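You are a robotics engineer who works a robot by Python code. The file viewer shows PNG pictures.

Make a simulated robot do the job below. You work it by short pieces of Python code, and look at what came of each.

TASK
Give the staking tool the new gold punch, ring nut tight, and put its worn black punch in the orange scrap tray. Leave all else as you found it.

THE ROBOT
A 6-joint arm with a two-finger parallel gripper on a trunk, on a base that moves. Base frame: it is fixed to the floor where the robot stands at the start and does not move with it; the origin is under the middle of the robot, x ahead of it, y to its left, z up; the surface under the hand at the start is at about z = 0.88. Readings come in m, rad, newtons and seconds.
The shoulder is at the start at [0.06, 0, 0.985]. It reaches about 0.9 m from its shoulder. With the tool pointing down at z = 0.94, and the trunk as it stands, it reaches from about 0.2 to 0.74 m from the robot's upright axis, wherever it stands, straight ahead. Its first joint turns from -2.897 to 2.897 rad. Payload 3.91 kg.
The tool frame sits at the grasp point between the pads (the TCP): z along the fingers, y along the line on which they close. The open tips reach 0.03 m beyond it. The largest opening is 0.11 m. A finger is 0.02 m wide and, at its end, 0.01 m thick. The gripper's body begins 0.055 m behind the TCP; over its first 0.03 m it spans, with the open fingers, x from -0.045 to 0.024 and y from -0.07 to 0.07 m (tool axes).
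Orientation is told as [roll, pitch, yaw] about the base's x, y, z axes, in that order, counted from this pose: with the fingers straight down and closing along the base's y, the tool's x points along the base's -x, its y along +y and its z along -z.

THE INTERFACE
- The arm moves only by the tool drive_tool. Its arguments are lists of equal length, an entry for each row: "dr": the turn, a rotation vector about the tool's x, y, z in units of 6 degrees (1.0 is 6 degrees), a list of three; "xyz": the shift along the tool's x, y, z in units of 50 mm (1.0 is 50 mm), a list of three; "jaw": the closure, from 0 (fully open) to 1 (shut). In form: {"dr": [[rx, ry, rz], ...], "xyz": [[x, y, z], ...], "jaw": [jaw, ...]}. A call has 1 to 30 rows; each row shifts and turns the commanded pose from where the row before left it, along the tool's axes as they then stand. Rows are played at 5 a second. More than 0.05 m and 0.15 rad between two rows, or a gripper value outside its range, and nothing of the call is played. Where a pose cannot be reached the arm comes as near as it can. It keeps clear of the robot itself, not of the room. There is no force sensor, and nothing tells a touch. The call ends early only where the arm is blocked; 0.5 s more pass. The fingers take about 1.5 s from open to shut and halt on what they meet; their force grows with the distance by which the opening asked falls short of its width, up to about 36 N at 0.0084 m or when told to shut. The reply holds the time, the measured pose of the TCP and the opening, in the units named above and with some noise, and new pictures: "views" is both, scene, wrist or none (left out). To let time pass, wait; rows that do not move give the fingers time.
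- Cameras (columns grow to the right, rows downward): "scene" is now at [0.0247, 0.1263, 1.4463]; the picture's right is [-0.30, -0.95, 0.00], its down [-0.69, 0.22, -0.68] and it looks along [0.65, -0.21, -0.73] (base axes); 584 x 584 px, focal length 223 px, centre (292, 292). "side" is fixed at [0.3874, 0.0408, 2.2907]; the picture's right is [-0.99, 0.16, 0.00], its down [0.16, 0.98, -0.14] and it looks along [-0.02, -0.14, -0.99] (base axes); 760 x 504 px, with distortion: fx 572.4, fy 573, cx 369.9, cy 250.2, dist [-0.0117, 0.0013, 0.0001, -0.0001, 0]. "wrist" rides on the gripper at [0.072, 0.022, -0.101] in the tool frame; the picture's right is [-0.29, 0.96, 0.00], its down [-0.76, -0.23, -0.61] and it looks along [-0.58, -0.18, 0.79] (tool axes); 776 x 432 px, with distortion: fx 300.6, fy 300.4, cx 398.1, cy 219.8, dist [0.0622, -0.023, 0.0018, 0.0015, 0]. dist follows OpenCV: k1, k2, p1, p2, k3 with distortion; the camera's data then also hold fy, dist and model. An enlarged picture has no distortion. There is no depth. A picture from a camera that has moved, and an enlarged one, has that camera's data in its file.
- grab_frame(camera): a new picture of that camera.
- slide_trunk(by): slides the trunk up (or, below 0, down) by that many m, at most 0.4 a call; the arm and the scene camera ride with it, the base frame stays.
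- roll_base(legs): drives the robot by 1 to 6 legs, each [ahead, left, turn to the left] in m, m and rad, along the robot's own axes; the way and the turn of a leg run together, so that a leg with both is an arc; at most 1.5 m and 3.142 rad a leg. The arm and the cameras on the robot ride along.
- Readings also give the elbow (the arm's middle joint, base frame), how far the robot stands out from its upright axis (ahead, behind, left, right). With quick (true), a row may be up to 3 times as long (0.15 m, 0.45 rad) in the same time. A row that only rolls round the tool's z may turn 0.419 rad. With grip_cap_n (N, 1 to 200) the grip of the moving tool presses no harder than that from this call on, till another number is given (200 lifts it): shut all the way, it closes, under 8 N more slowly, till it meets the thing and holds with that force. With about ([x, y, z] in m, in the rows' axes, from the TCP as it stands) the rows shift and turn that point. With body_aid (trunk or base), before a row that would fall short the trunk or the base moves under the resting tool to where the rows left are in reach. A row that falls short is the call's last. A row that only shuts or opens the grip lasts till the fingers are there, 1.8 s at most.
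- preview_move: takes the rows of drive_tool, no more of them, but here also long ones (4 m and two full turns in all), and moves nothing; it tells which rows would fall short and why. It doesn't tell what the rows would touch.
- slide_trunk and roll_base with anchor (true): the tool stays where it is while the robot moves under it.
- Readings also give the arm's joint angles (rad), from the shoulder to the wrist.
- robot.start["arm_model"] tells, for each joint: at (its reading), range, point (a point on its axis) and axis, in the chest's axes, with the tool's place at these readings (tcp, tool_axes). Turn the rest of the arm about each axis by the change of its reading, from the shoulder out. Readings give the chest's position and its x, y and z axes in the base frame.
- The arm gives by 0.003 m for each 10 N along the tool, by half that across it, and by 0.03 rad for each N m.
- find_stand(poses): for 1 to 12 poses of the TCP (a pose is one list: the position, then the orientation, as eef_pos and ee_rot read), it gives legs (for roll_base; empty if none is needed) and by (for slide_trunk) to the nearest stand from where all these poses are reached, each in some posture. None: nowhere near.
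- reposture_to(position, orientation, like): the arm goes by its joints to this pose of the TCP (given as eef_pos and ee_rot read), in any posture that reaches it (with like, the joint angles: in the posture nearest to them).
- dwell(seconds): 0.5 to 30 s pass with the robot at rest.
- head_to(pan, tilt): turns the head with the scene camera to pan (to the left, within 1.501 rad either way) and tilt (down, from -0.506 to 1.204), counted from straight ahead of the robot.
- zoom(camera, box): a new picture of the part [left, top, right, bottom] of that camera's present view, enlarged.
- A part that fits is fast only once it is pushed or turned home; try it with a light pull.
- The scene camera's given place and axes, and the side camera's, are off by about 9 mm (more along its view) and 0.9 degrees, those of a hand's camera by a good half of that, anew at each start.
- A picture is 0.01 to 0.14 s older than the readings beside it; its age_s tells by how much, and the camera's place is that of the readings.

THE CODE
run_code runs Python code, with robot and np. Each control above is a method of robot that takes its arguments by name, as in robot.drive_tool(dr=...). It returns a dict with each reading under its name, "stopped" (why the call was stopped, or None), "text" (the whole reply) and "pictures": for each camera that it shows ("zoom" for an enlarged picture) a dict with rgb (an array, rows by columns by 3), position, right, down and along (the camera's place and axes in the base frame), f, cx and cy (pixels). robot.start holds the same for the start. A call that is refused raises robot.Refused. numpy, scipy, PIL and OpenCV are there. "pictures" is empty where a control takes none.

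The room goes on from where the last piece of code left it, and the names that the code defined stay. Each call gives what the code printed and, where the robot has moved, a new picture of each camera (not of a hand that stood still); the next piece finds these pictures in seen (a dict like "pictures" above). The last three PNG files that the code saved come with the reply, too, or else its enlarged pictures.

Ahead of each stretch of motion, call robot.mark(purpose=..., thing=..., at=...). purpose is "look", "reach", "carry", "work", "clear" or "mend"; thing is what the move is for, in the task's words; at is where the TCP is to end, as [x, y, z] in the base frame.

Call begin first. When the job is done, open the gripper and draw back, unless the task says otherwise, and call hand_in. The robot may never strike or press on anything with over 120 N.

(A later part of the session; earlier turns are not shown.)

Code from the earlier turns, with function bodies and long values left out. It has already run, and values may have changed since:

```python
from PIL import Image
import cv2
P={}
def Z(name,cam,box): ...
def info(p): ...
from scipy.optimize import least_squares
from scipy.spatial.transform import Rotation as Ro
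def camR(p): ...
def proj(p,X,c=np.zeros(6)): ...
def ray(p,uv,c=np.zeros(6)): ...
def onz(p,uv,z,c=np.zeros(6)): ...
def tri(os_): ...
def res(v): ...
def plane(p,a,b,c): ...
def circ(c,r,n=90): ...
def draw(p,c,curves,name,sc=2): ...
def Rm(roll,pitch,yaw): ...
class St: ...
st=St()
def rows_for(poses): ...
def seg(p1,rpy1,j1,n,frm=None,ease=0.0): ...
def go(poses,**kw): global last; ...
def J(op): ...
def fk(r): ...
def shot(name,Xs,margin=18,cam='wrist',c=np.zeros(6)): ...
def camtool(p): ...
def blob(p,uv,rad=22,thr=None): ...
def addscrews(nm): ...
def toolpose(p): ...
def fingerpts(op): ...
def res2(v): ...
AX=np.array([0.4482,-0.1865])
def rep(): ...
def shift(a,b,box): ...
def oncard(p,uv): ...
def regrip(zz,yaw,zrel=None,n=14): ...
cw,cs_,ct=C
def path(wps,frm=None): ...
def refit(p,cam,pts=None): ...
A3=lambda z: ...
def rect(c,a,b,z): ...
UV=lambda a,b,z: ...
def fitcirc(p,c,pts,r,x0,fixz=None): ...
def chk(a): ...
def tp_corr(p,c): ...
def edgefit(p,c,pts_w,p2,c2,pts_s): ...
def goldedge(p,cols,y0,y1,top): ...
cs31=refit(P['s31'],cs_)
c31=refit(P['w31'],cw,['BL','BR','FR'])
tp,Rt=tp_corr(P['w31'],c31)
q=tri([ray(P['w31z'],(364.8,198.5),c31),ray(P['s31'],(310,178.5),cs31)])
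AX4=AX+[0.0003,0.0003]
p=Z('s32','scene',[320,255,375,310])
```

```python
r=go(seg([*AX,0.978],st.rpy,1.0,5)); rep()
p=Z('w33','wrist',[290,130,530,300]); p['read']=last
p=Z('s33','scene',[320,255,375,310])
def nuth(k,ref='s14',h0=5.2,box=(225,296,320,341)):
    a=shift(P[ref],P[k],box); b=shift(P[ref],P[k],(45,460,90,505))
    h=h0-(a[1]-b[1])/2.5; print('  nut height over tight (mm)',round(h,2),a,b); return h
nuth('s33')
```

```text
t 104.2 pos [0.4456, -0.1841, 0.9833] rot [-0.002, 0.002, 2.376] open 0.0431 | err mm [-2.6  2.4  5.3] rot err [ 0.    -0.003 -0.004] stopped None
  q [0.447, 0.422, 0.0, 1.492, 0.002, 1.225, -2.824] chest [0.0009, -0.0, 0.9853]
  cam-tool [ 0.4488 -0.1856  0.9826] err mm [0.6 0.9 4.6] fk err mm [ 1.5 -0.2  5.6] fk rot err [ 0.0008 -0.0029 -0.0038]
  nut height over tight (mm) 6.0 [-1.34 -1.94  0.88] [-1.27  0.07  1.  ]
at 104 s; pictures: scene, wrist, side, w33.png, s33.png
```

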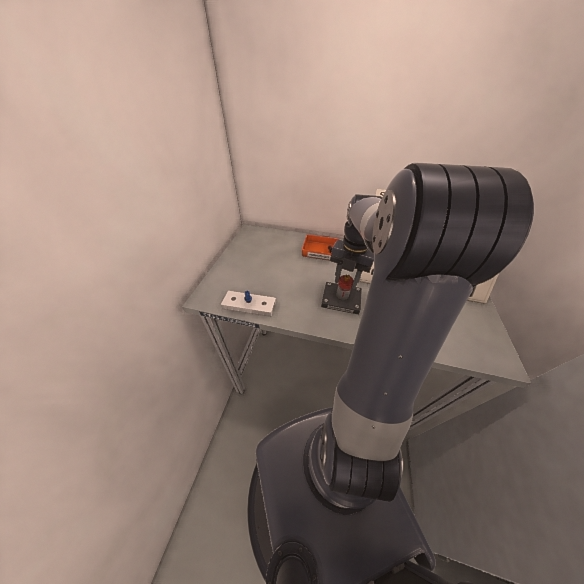

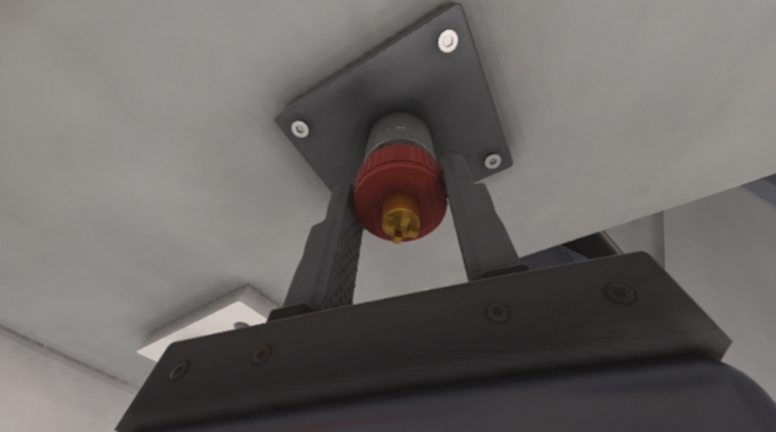

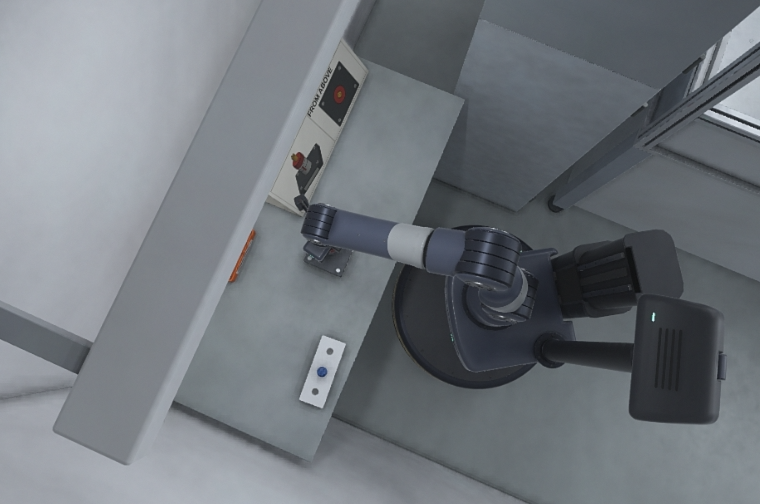

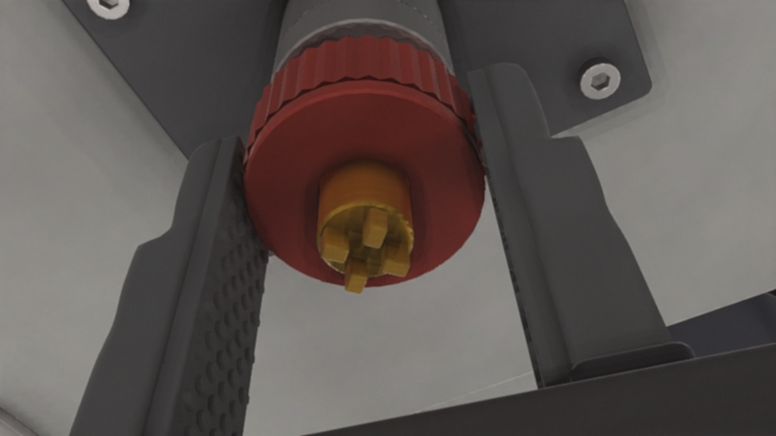

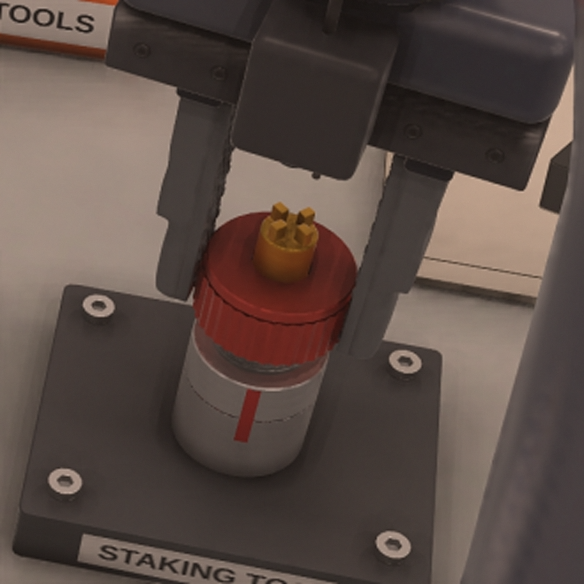

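```python
robot.mark(purpose='work',thing='ring nut',at=[*AX,0.976])
a=seg(st.p,[0,0,-3.25],1.0,18,ease=0.4)
r=go(chk(a)); rep()
p=Z('w34','wrist',[290,130,530,300]); p['read']=last
p=Z('s34','scene',[320,255,375,310])
nuth('s34','s9',1.33,(235,305,330,348)); nuth('s34','s4',0,(235,305,330,348))
print('knurl',shift(P['w33'],P['w34'],(300,45,430,100)))
```

```text
max step 0.0 0.375 18
t 108.2 pos [0.4471, -0.1846, 0.9818] rot [-0.003, 0.005, 3.036] open 0.0431 | err mm [-1.1  1.9  3.8] rot err [ 0.002 -0.005  0.003] stopped None
  q [0.447, 0.422, 0.0, 1.496, 0.003, 1.222, 2.8] chest [0.001, 0.0001, 0.9852]
  cam-tool [ 0.4466 -0.1861  0.9811] err mm [-1.6  0.4  3.1] fk err mm [1.  0.4 4.2] fk rot err [ 0.002  -0.0023  0.0019]
  nut height over tight (mm) 4.78 [ 1.44 -8.93  0.93] [-0.06 -0.31  1.  ]
  nut height over tight (mm) 4.72 [  1.93 -12.17   0.93] [-0.07 -0.36  1.  ]
knurl [ 0.06 -0.06  0.92]
at 108 s; pictures: scene, wrist, side, w34.png, s34.png
```

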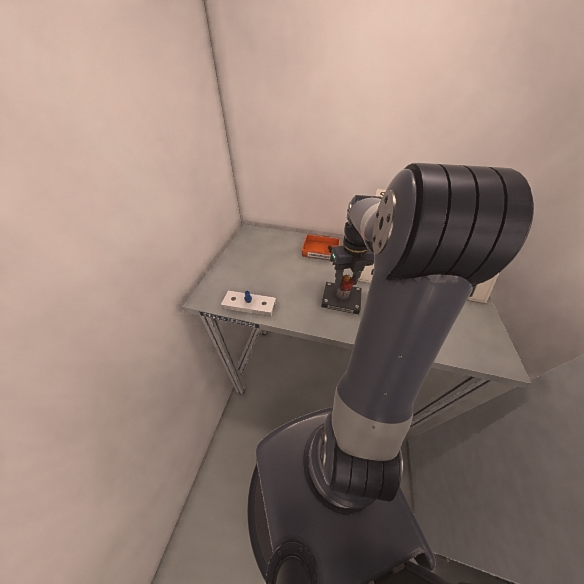

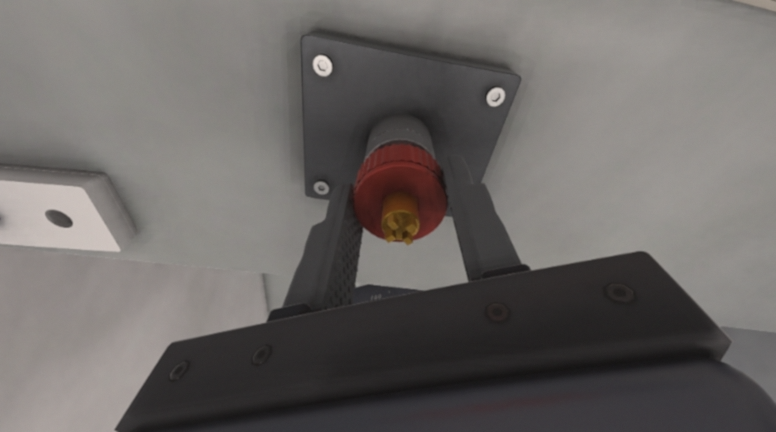

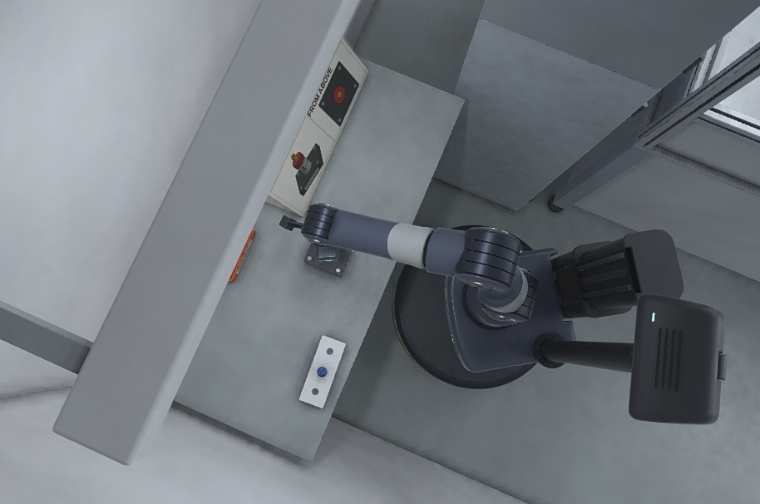

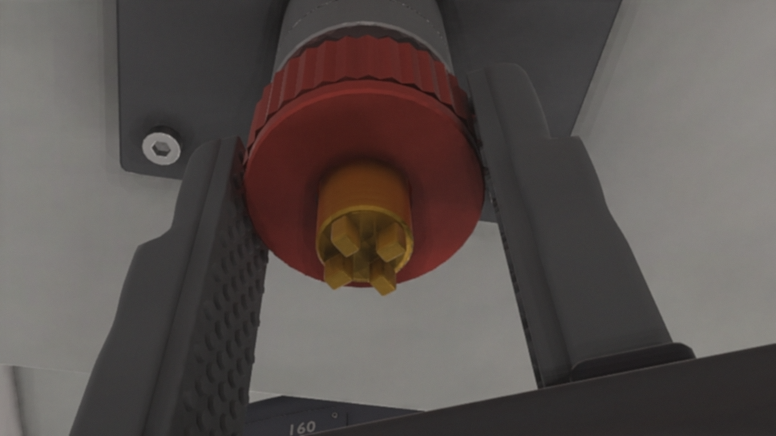

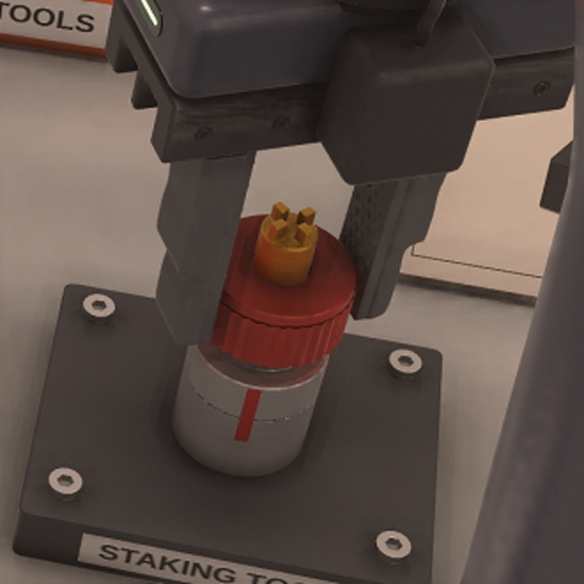

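```python
def regrip2(zz,yaw,n=14):
    a=[(np.array([*AX,zz]),st.rpy.copy(),J(0.05)),(np.array([*AX,zz]),st.rpy.copy(),J(0.057))]
    a+=seg([*AX,zz],[0,0,yaw],J(0.057),n,frm=a[-1])
    a+=[(a[-1][0],a[-1][1],1.0)]
    return a
h=4.72
for k in range(3):
    zz=0.9748+h/1000
    r=go(regrip2(zz,2.38))
    p=Z('w35a','wrist',[290,130,530,300])
    a=[(np.array([*AX,zz-0.0015]),np.array([0,0,2.25]),1.0)]
    a+=seg(a[0][0],[0,0,-3.25],1.0,16,frm=a[0],ease=0.3)
    r=go(a); rep()
    p=Z('w35_%d'%k,'wrist',[290,130,530,300]); p['read']=last
    p=Z('s35_%d'%k,'scene',[320,255,375,310])
    h2=nuth('s35_%d'%k,'s4',0,(235,305,330,348))
    print('knurl',shift(P['w35a'],P['w35_%d'%k],(300,45,430,100)))
    if not(0.9<h-h2<1.8) or r['stopped']: print('unexpected'); break
    h=h2
```

```text
t 113.0 pos [0.4463, -0.1849, 0.9793] rot [-0.002, -0.001, 2.382] open 0.0424 | err mm [-1.9  1.6 -0.2] rot err [ 0.002 -0.001  0.002] stopped None
  q [0.447, 0.424, 0.0, 1.496, 0.002, 1.22, -2.831] chest [0.0013, 0.0002, 0.9851]
t 116.8 pos [0.4464, -0.1838, 0.9794] rot [-0.001, -0.001, 3.034] open 0.0424 | err mm [-1.8  2.7  1.4] rot err [0.001 0.001 0.001] stopped None
  q [0.447, 0.426, 0.0, 1.497, 0.0, 1.22, 2.805] chest [0.0012, -0.0, 0.9852]
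  cam-tool [ 0.4481 -0.1837  0.9795] err mm [-0.1  2.8  1.4] fk err mm [ 1.  -0.2  2.1] fk rot err [ 0.0009  0.0018 -0.002 ]
  nut height over tight (mm) 3.32 [ 4.21 -8.4   0.88] [ 0.2  -0.11  1.  ]
knurl [0.2  0.34 0.93]
t 121.9 pos [0.4464, -0.1836, 0.9795] rot [0.001, 0.001, 2.38] open 0.0417 | err mm [-1.8  2.9  1.4] rot err [-0.001 -0.    -0.   ] stopped None
  q [0.447, 0.426, 0.0, 1.499, 0.0, 1.218, -2.827] chest [0.0014, 0.0002, 0.9851]
t 125.7 pos [0.4464, -0.1843, 0.9785] rot [0.002, -0.001, 3.031] open 0.0417 | err mm [-1.8  2.2  1.9] rot err [-0.002  0.001 -0.002] stopped None
  q [0.445, 0.426, 0.0, 1.501, -0.002, 1.213, 2.806] chest [0.0012, -0.0, 0.9851]
  cam-tool [ 0.4473 -0.1858  0.9771] err mm [-0.9  0.7  0.5] fk err mm [1.2 0.2 2.2] fk rot err [-0.0021 -0.0001 -0.0003]
  nut height over tight (mm) 2.04 [ 2.68 -5.24  0.92] [ 0.16 -0.13  1.  ]
knurl [0.4  0.25 0.92]
t 130.8 pos [0.4467, -0.1852, 0.9788] rot [0.001, -0.004, 2.376] open 0.0425 | err mm [-1.5  1.3  2. ] rot err [ 0.002  0.004 -0.004] stopped None
  q [0.449, 0.429, 0.0, 1.494, 0.002, 1.22, -2.826] chest [0.0013, 0.0002, 0.9851]
t 134.6 pos [0.4481, -0.1839, 0.977] rot [0.001, -0.002, 3.037] open 0.0425 | err mm [-0.1  2.6  1.7] rot err [-0.001  0.002  0.004] stopped None
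  q [0.447, 0.431, 0.0, 1.497, 0.0, 1.216, 2.801] chest [0.0012, 0.0002, 0.9852]
  cam-tool [ 0.4478 -0.186   0.9771] err mm [-0.4  0.5  1.8] fk err mm [ 1.7 -0.3  2.7] fk rot err [0.0011 0.0027 0.002 ]
  nut height over tight (mm) 0.71 [ 0.77 -2.    0.94] [ 0.73 -0.22  1.  ]
knurl [0.24 0.05 0.94]
at 135 s; pictures: scene, wrist, side, w35a.png, w35_2.png, s35_2.png
```

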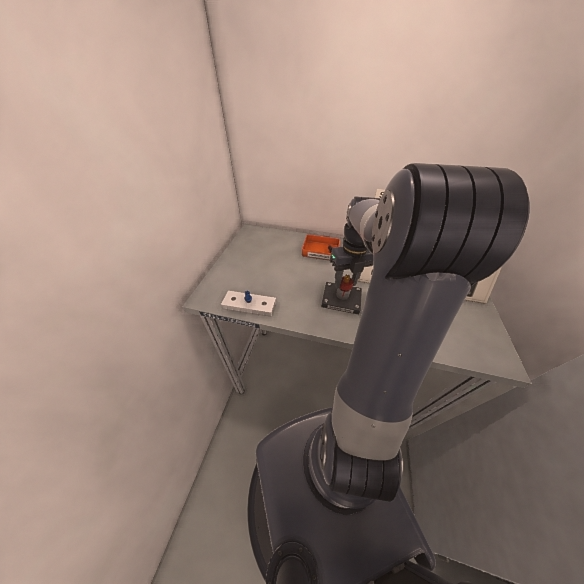

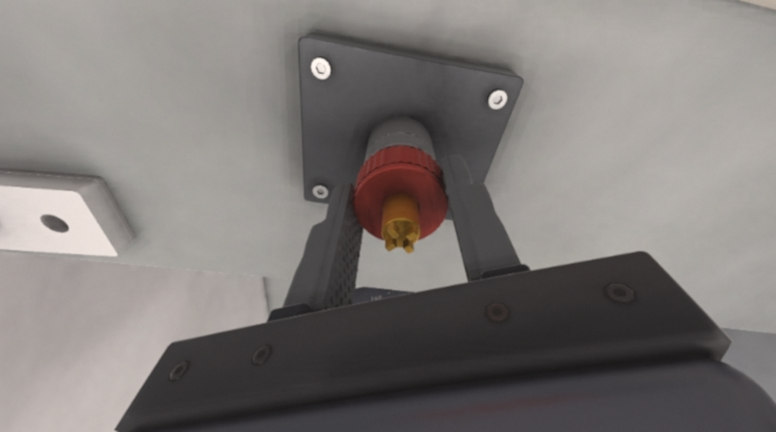

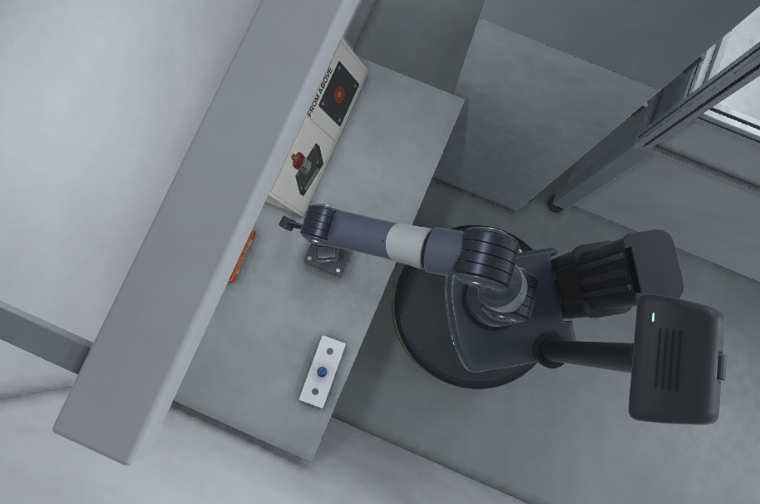

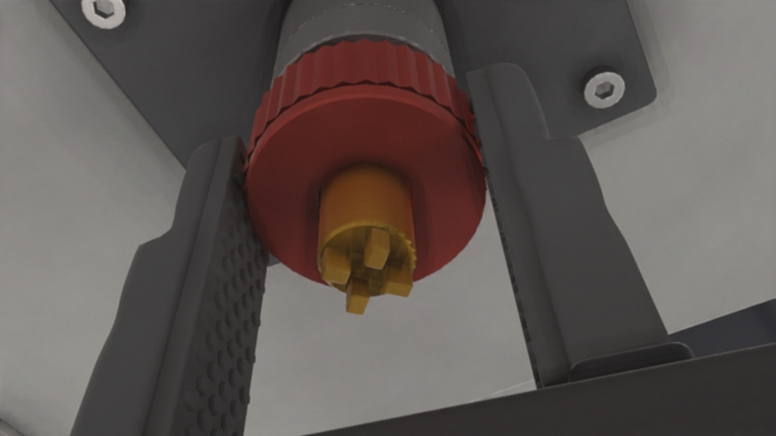

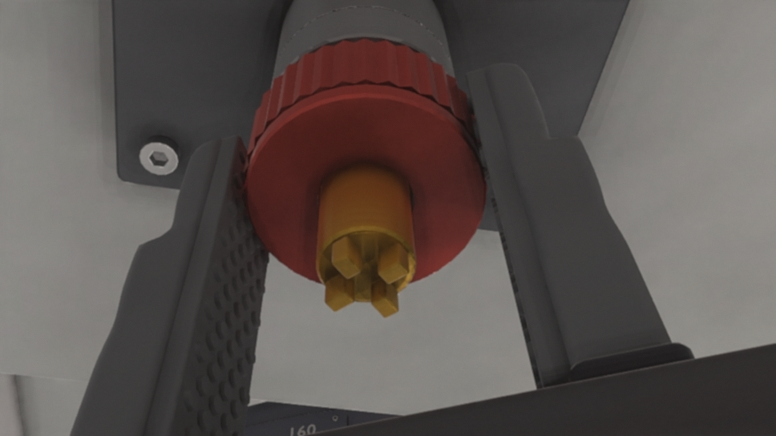

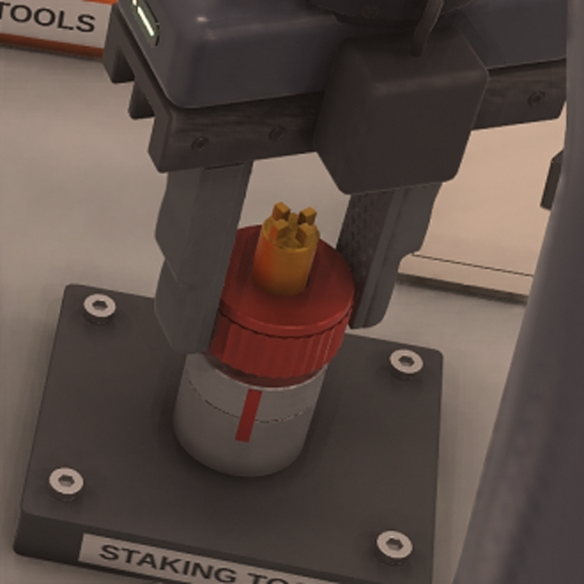

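```python
zz=0.9752
r=go(regrip2(zz,2.38))
p=Z('w36a','wrist',[290,130,530,300]); p['read']=last
a=[(np.array([*AX,zz-0.001]),np.array([0,0,2.25]),1.0)]
a+=seg(a[0][0],[0,0,0.08],1.0,7,frm=a[0],ease=0.3)
r=go(a)
def lag(r):
    f,Rf=fk(r); return Ro.from_matrix(Rf@Rm(*st.rpy).T).as_rotvec()[2]
for i in range(8):
    p=Z('w36_%d'%i,'wrist',[290,130,530,300]); p['read']=last
    ks=shift(P['w36a'],p,(300,45,430,100)); L=lag(r)
    print(i,'yaw',st.rpy[2],'lag',round(L,4),'knurl',ks)
    if L>0.012 or abs(ks[0])>1.5 or r['stopped']: break
    r=go(seg(st.p,[0,0,st.rpy[2]-0.2],1.0,2))
p=Z('s36','scene',[320,255,375,310])
```

```text
t 140.0 pos [0.4469, -0.1847, 0.9783] rot [0.0, 0.0, 2.379] open 0.0428 | err mm [-1.3  1.8  3.1] rot err [ 0.     0.    -0.001] stopped None
  q [0.447, 0.429, 0.0, 1.501, 0.002, 1.211, -2.826] chest [0.0011, 0.0004, 0.9851]
t 142.0 pos [0.4473, -0.1855, 0.9766] rot [0.002, -0.003, 0.081] open 0.0428 | err mm [-0.9  1.   2.4] rot err [ 0.002 -0.003  0.001] stopped None
  q [0.447, 0.429, 0.0, 1.503, 0.0, 1.208, -0.529] chest [0.0013, 0.0002, 0.9851]
0 yaw 0.08000000000000007 lag 0.002 knurl [0.47 0.32 0.88]
t 142.8 pos [0.4473, -0.1856, 0.9766] rot [0.0, -0.001, -0.116] open 0.0428 | err mm [-0.9  0.9  2.4] rot err [-0.    -0.001  0.004] stopped None
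  q [0.447, 0.429, 0.0, 1.503, 0.0, 1.208, -0.33] chest [0.0013, 0.0002, 0.9851]
1 yaw -0.11999999999999994 lag 0.003 knurl [0.65 0.51 0.83]
t 143.5 pos [0.4473, -0.1857, 0.9765] rot [-0.001, -0.001, -0.317] open 0.0428 | err mm [-0.9  0.8  2.3] rot err [-0.001 -0.001  0.003] stopped None
  q [0.445, 0.429, 0.0, 1.503, 0.0, 1.208, -0.129] chest [0.0012, -0.0, 0.9851]
2 yaw -0.31999999999999995 lag 0.0039 knurl [1.48 0.62 0.79]
t 144.4 pos [0.4472, -0.1857, 0.9765] rot [0.001, -0.002, -0.517] open 0.0428 | err mm [-1.   0.8  2.3] rot err [-0.    -0.002  0.003] stopped None
  q [0.447, 0.429, 0.0, 1.503, 0.0, 1.206, 0.07] chest [0.0012, -0.0, 0.9851]
3 yaw -0.52 lag 0.0031 knurl [1.5  0.45 0.81]
t 145.2 pos [0.4461, -0.1832, 0.9759] rot [0.001, 0.0, -0.718] open 0.0423 | err mm [-2.1  3.3  1.7] rot err [ 0.001 -0.001  0.002] stopped None
  q [0.447, 0.428, 0.0, 1.506, 0.002, 1.208, 0.271] chest [0.0012, 0.0003, 0.9851]
4 yaw -0.72 lag 0.0014 knurl [3.34 8.65 0.89]
at 145 s; pictures: scene, wrist, side, w36_3.png, w36_4.png, s36.png
```

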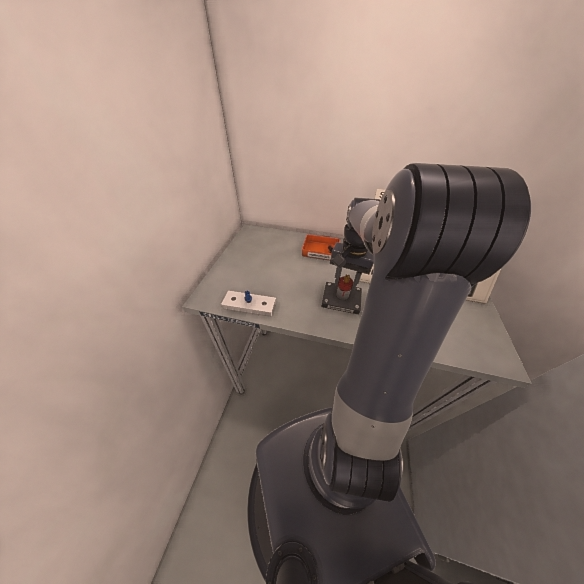

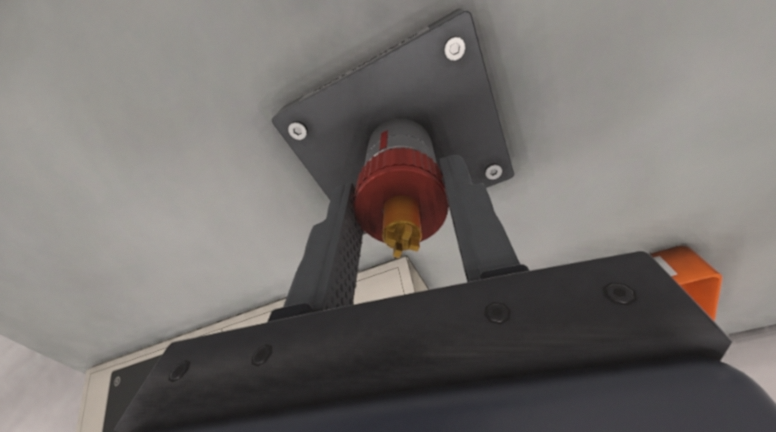

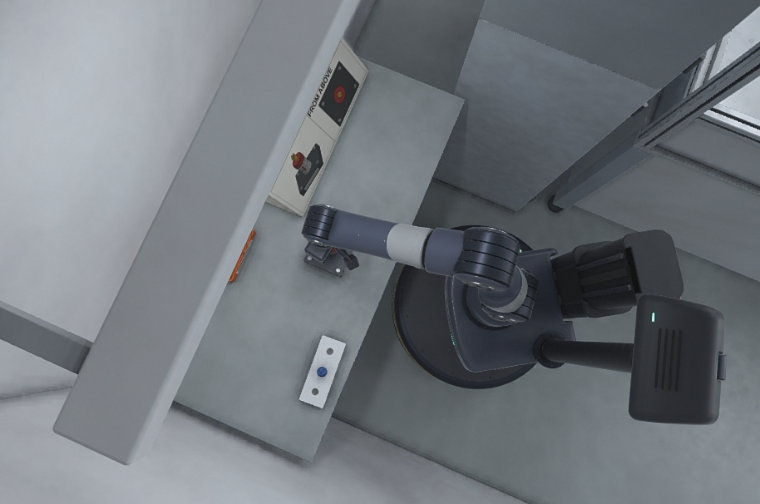

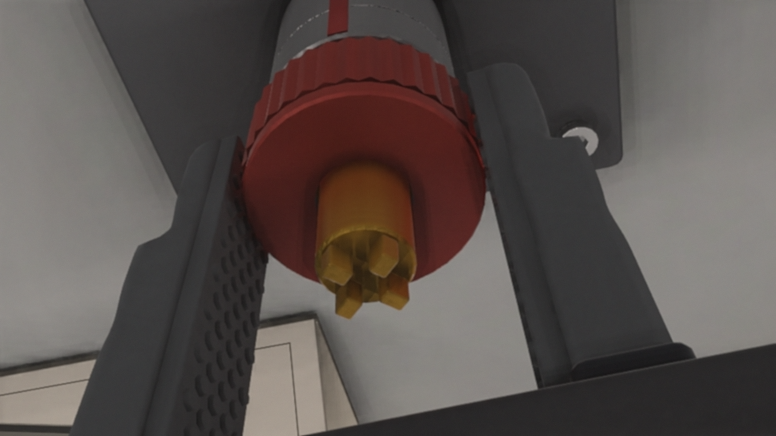

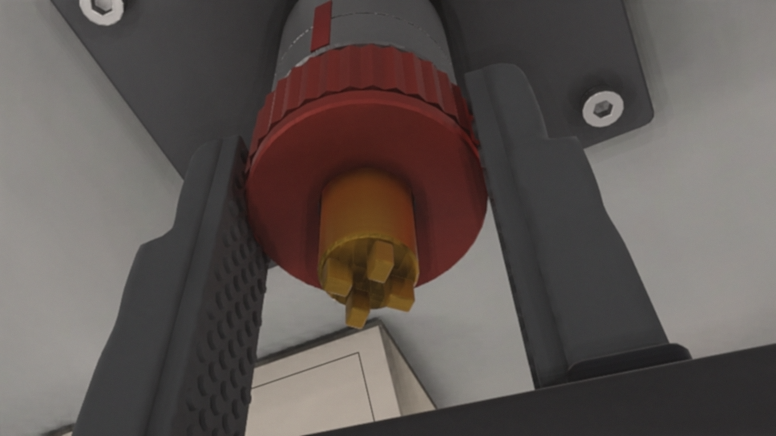

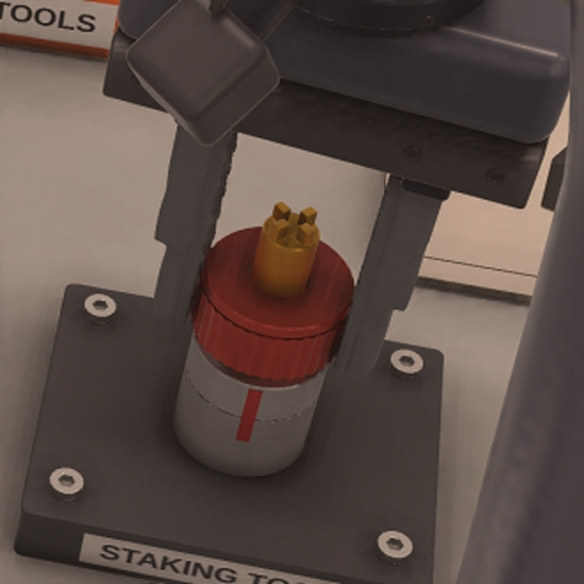

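```python
nuth('s36','s8',1.33,(225,305,320,345)); nuth('s36','s4',0,(235,305,330,348))
from scipy.ndimage import map_coordinates
def knurl(p,show=None):
    # nut centre from the top rim's outline, then unwrap the knurled side
    tp,Rt=toolpose(p)
    im=p['rgb'].astype(float); red=(im[...,0]-im[...,1])/(im.sum(2)+1)
    pts=[]
    for x in list(range(275,312,4))+list(range(424,470,4)):
        col=red[200:310,x]; idx=np.where(col>0.13)[0]
        if len(idx): pts.append((x+.5,200+idx[-1]+1.0))
    def f(v): return [np.linalg.norm((Rt.T@(onz(p,uv,tp[2]-v[2],cw)-tp))[:2]-v[:2])-0.0213 for uv in pts]+[(v[2]-0.012)*0.05]
    v=least_squares(f,[0,0,0.012],x_scale=.001,loss='soft_l1',f_scale=.0002).x
    th=np.radians(np.arange(-35,70,0.25)); zs=np.linspace(0.0,0.022,60)
    TH,ZS=np.meshgrid(th,zs)
    L=np.stack([v[0]+0.022*np.cos(TH),v[1]+0.022*np.sin(TH),v[2]+ZS],-1).reshape(-1,3)
    uv=proj(p,tp+L@Rt.T,cw)
    U=map_coordinates(im[...,0],[uv[:,1]-.5,uv[:,0]-.5],order=1).reshape(TH.shape)
    return v,U
Us=[]
for k in ['w36a','w36_0','w36_1','w36_2','w36_3','w36_4']:
    v,U=knurl(P[k]); print(k,v*1000); Us.append(U/U[20:45].mean()*130)
Image.fromarray(cv2.resize(np.clip(np.vstack(Us),0,255).astype(np.uint8),None,fx=3,fy=3,interpolation=cv2.INTER_CUBIC)).save('o1.png')
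```

```text
nut height over tight (mm) -0.05 [1.03 2.7  0.91] [ 0.97 -0.75  1.  ]
  nut height over tight (mm) 0.29 [-2.75 -1.09  0.67] [ 1.24 -0.37  0.99]
w36a [-0.2169 -0.1069 12.6415]
w36_0 [ 0.7441  0.2064 11.5924]
w36_1 [-0.1569 -0.1077 12.6213]
w36_2 [-0.2103 -0.1435 12.6926]
w36_3 [-0.2334 -0.1158 12.6797]
w36_4 [-2.1482 -0.2551 12.9212]
at 145 s; pictures: o1.png
```

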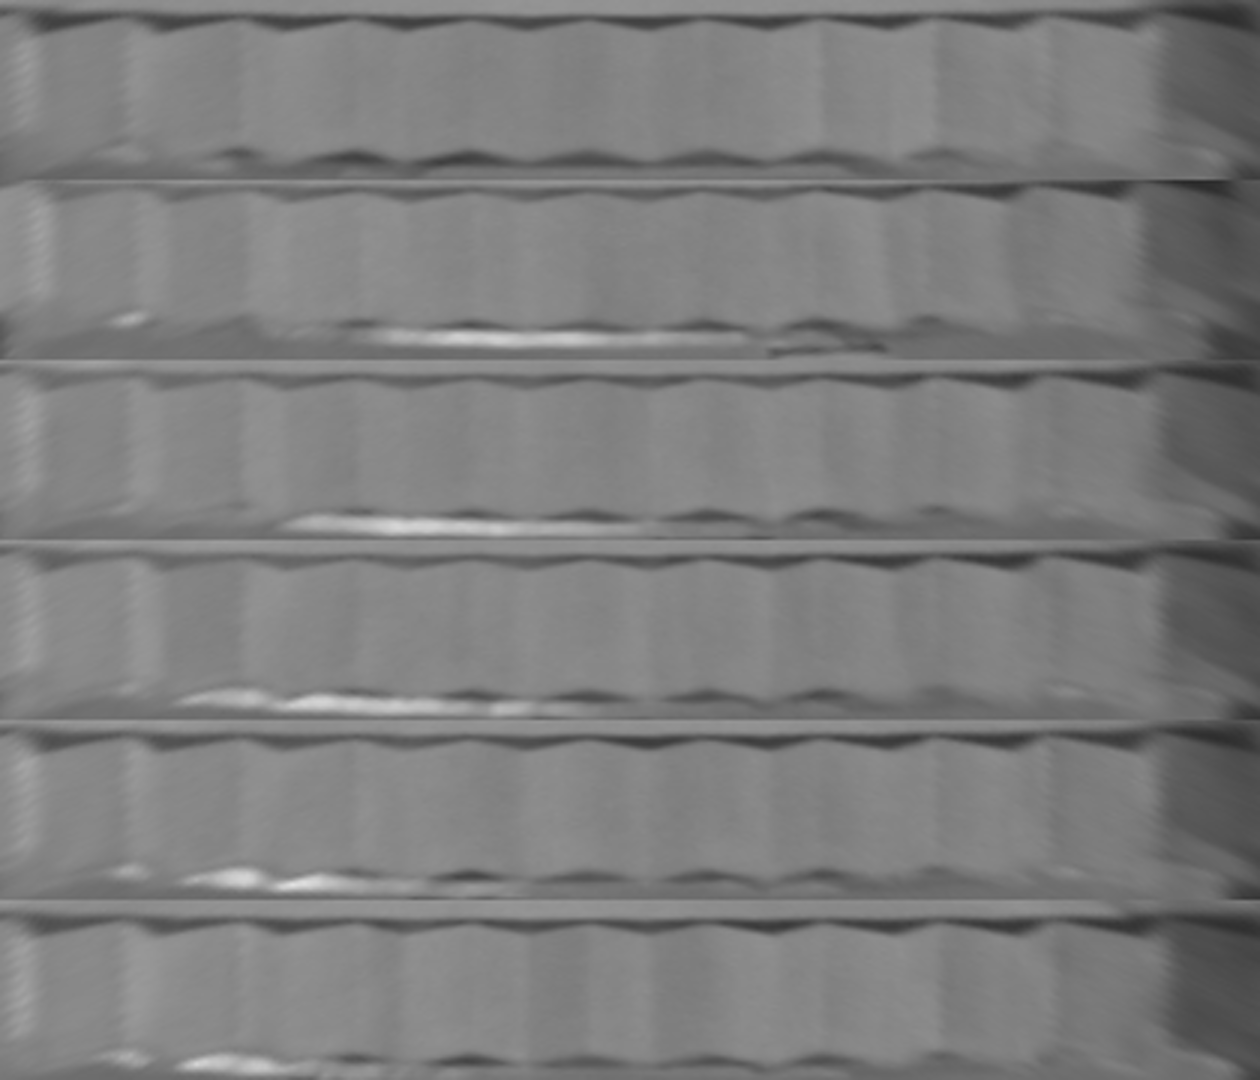

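```python
pa=Z('s37a','scene',[332,276,359,303])
r=go(seg(st.p,[0,0,st.rpy[2]-0.262],1.0,3)); print('lag',lag(r)); rep()
pb=Z('s37b','scene',[332,276,359,303])
p=Z('w37','wrist',[290,130,530,300]); p['read']=last
Us=[]
for k in ['w36_3','w36_4','w37']:
    v,U=knurl(P[k]); print(k,v*1000); Us.append(U/U[20:45].mean()*130)
Image.fromarray(cv2.resize(np.clip(np.vstack(Us),0,255).astype(np.uint8),None,fx=3,fy=3,interpolation=cv2.INTER_CUBIC)).save('o1.png')
im=np.vstack([q['rgb'][130:380,120:480] for q in (pa,pb)])
Image.fromarray(cv2.resize(np.clip(im.astype(float)*1.8,0,255).astype(np.uint8),None,fx=2.2,fy=2.2,interpolation=cv2.INTER_CUBIC)).save('o2.png')
```

```text
t 146.2 pos [0.4468, -0.1835, 0.9753] rot [-0.001, 0.003, -0.959] open 0.0416 | err mm [-1.4  3.   1.1] rot err [0.002 0.003 0.023] stopped None
  q [0.447, 0.431, 0.0, 1.503, 0.002, 1.21, 0.513] chest [0.0011, 0.0002, 0.9851]
lag 0.02129130908623404
  cam-tool [ 0.4482 -0.1859  0.9749] err mm [-0.   0.6  0.7] fk err mm [0.9 0.4 1.9] fk rot err [0.0028 0.0018 0.0213]
w36_3 [-0.2334 -0.1158 12.6797]
w36_4 [-2.1482 -0.2551 12.9212]
w37 [-1.3753 -0.2555 12.7403]
at 146 s; pictures: scene, wrist, side, w37.png, o1.png, o2.png
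```

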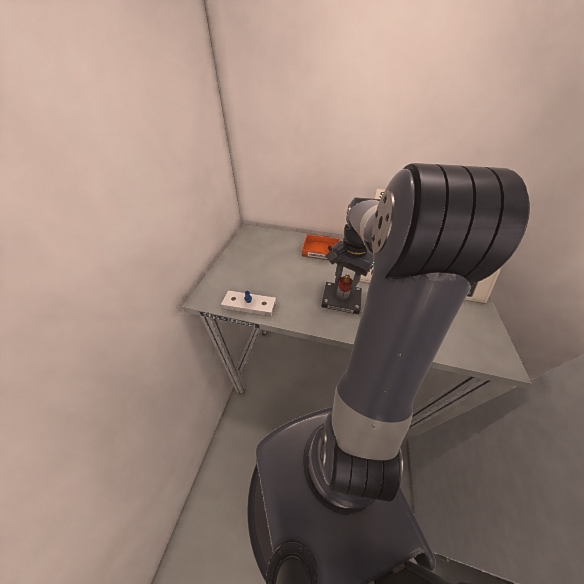

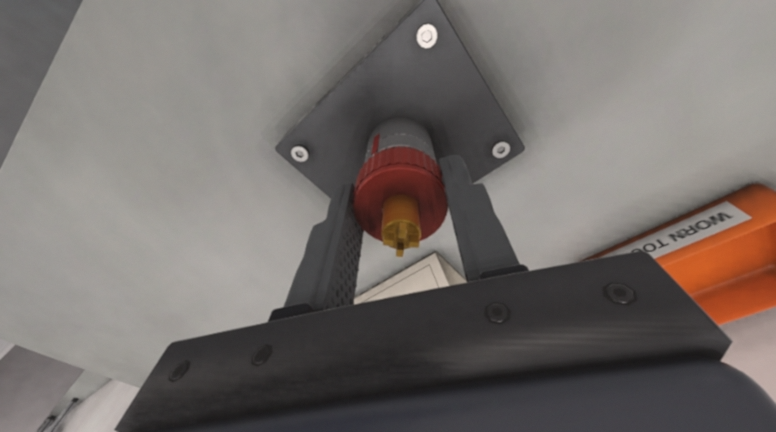

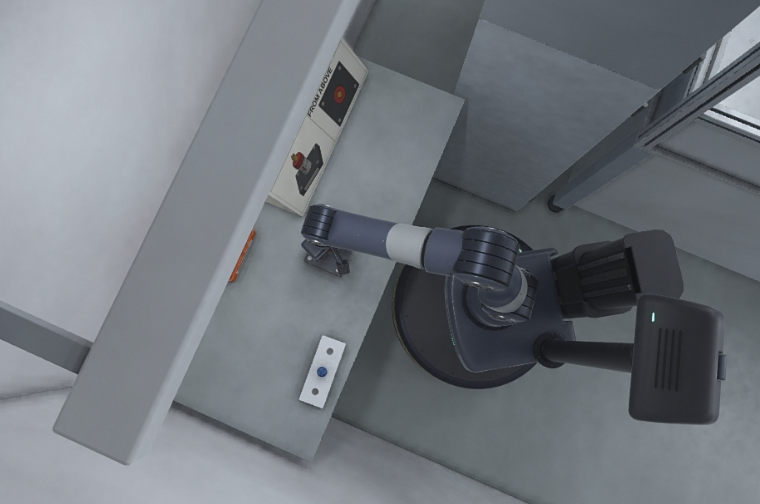

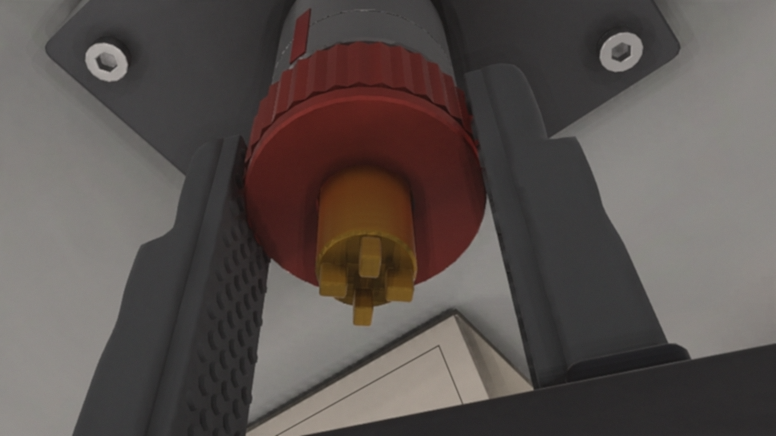

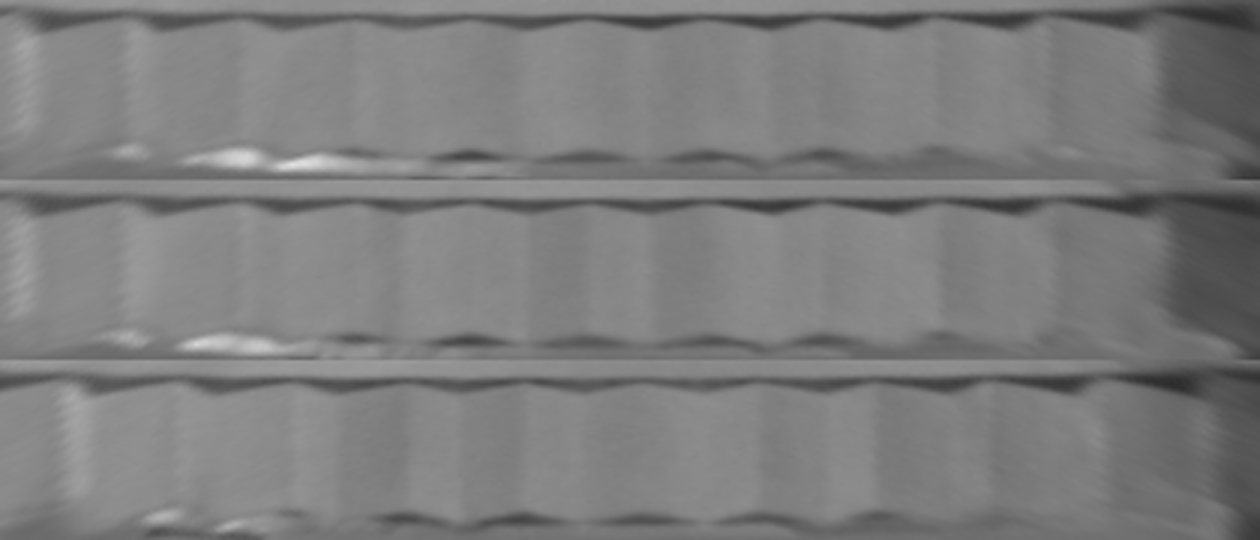

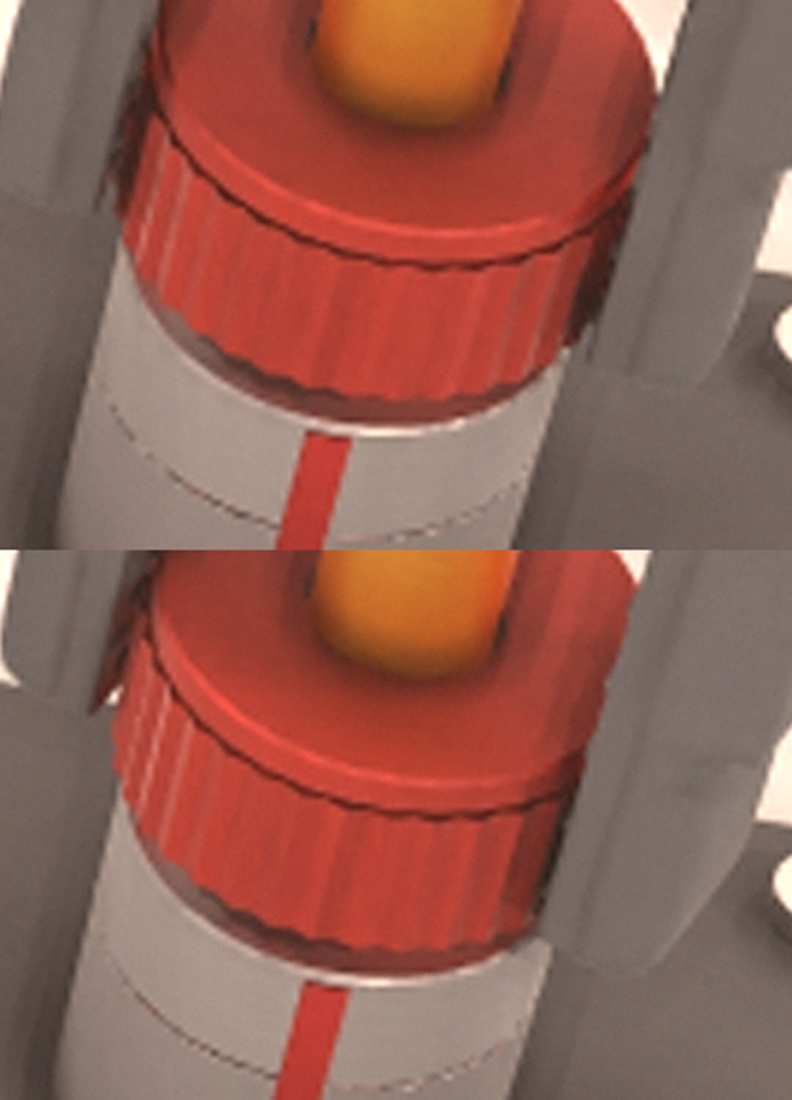

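```python
r=go(seg([*AX,0.980],st.rpy,1.0,2)); rep()
pc=Z('s38','scene',[332,276,359,303])
print('nut',shift(pb,pc,(200,210,340,300)),'mark',shift(pb,pc,(230,330,300,420)))
```

```text
t 146.8 pos [0.4468, -0.1835, 0.9753] rot [0.0, 0.004, -0.965] open 0.0415 | err mm [-1.4  3.  -4.7] rot err [0.003 0.002 0.017] stopped None
  q [0.447, 0.428, 0.0, 1.504, 0.002, 1.211, 0.518] chest [0.0015, -0.0009, 0.9855]
  cam-tool [ 0.4469 -0.1849  0.9761] err mm [-1.3  1.6 -3.9] fk err mm [ 0.8 -0.4 -2.9] fk rot err [0.0027 0.0017 0.0164]
nut [0.86 0.18 0.99] mark [1.14 0.63 0.99]
at 147 s; pictures: scene, wrist, side, s38.png
```

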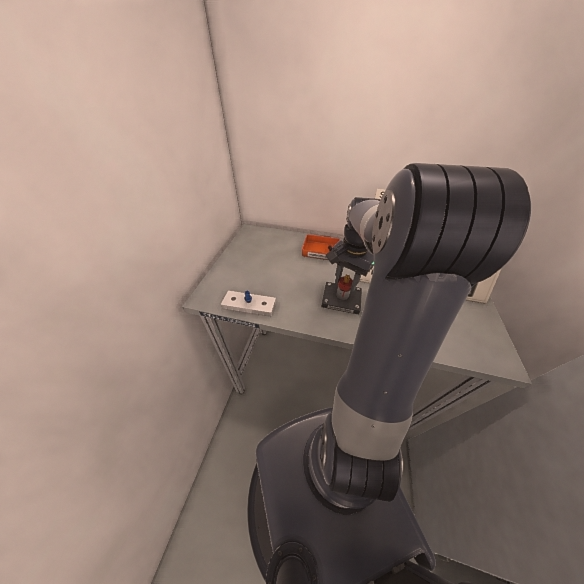

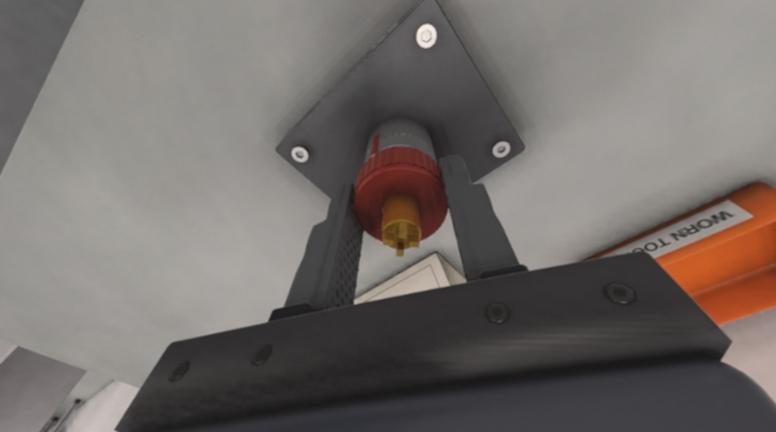

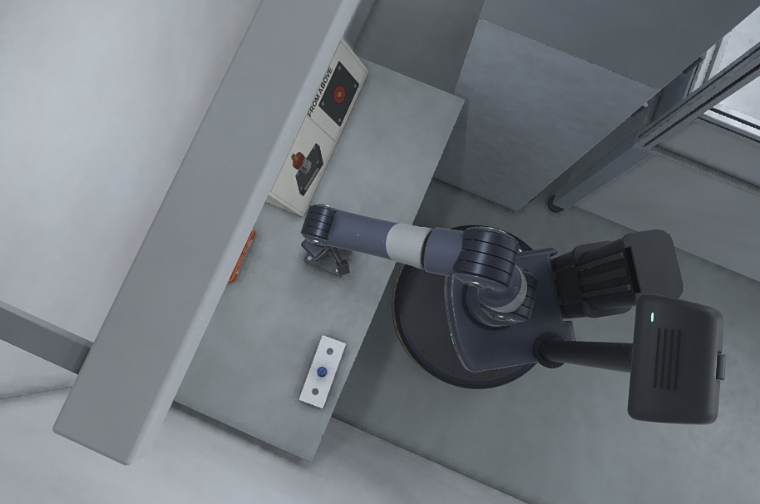

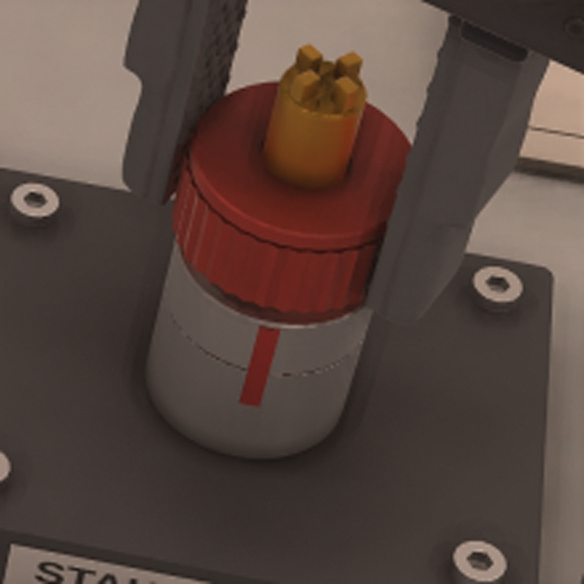

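```python
END=[0.37,-0.175,1.11]
robot.mark(purpose='clear',thing='ring nut',at=END)
y=st.rpy[2]
a=[(np.array([*AX,0.977]),st.rpy.copy(),J(0.048)),(np.array([*AX,0.977]),st.rpy.copy(),J(0.060))]
a+=path([(3,[*AX,1.03],[0,0,y+0.05],J(0.08)),(6,[0.41,-0.181,1.09],[0,0,-0.68],0.0),(9,END,[0,0,-0.5],0.0)],frm=a[-1])
r=go(chk(a))
p=Z('s39','scene',[315,265,375,325])
print('nut',shift(P['s0_tool'],p,(240,185,345,255)),'screws',shift(P['s0_tool'],p,(88,323,130,365)),shift(P['s0_tool'],p,(400,214,442,256)))
im=np.hstack([q['rgb'][70:360,180:400] for q in (P['s0_tool'],p)])
Image.fromarray(cv2.resize(np.clip(im.astype(float)*1.4,0,255).astype(np.uint8),None,fx=2.5,fy=2.5,interpolation=cv2.INTER_CUBIC)).save('o1.png')
p=Z('s39tray','scene',[295,222,350,277])
p=Z('t39','side',[200,190,400,420])
```

```text
max step 0.0274 0.1 11
t 149.8 pos [0.3687, -0.1732, 1.1119] rot [0.002, -0.003, -0.5] open 0.1097 | err mm [-1.3  1.8  1.9] rot err [ 0.    -0.004  0.   ] stopped None
  q [0.515, 0.131, 0.0, 1.449, 0.002, 1.56, -0.016] chest [0.0003, 0.0004, 0.9858]
nut [0.26 0.14 0.99] screws [-0.2  0.1  1. ] [-0.16  0.09  1.  ]
at 150 s; pictures: scene, wrist, side, o1.png, s39tray.png, t39.png
```

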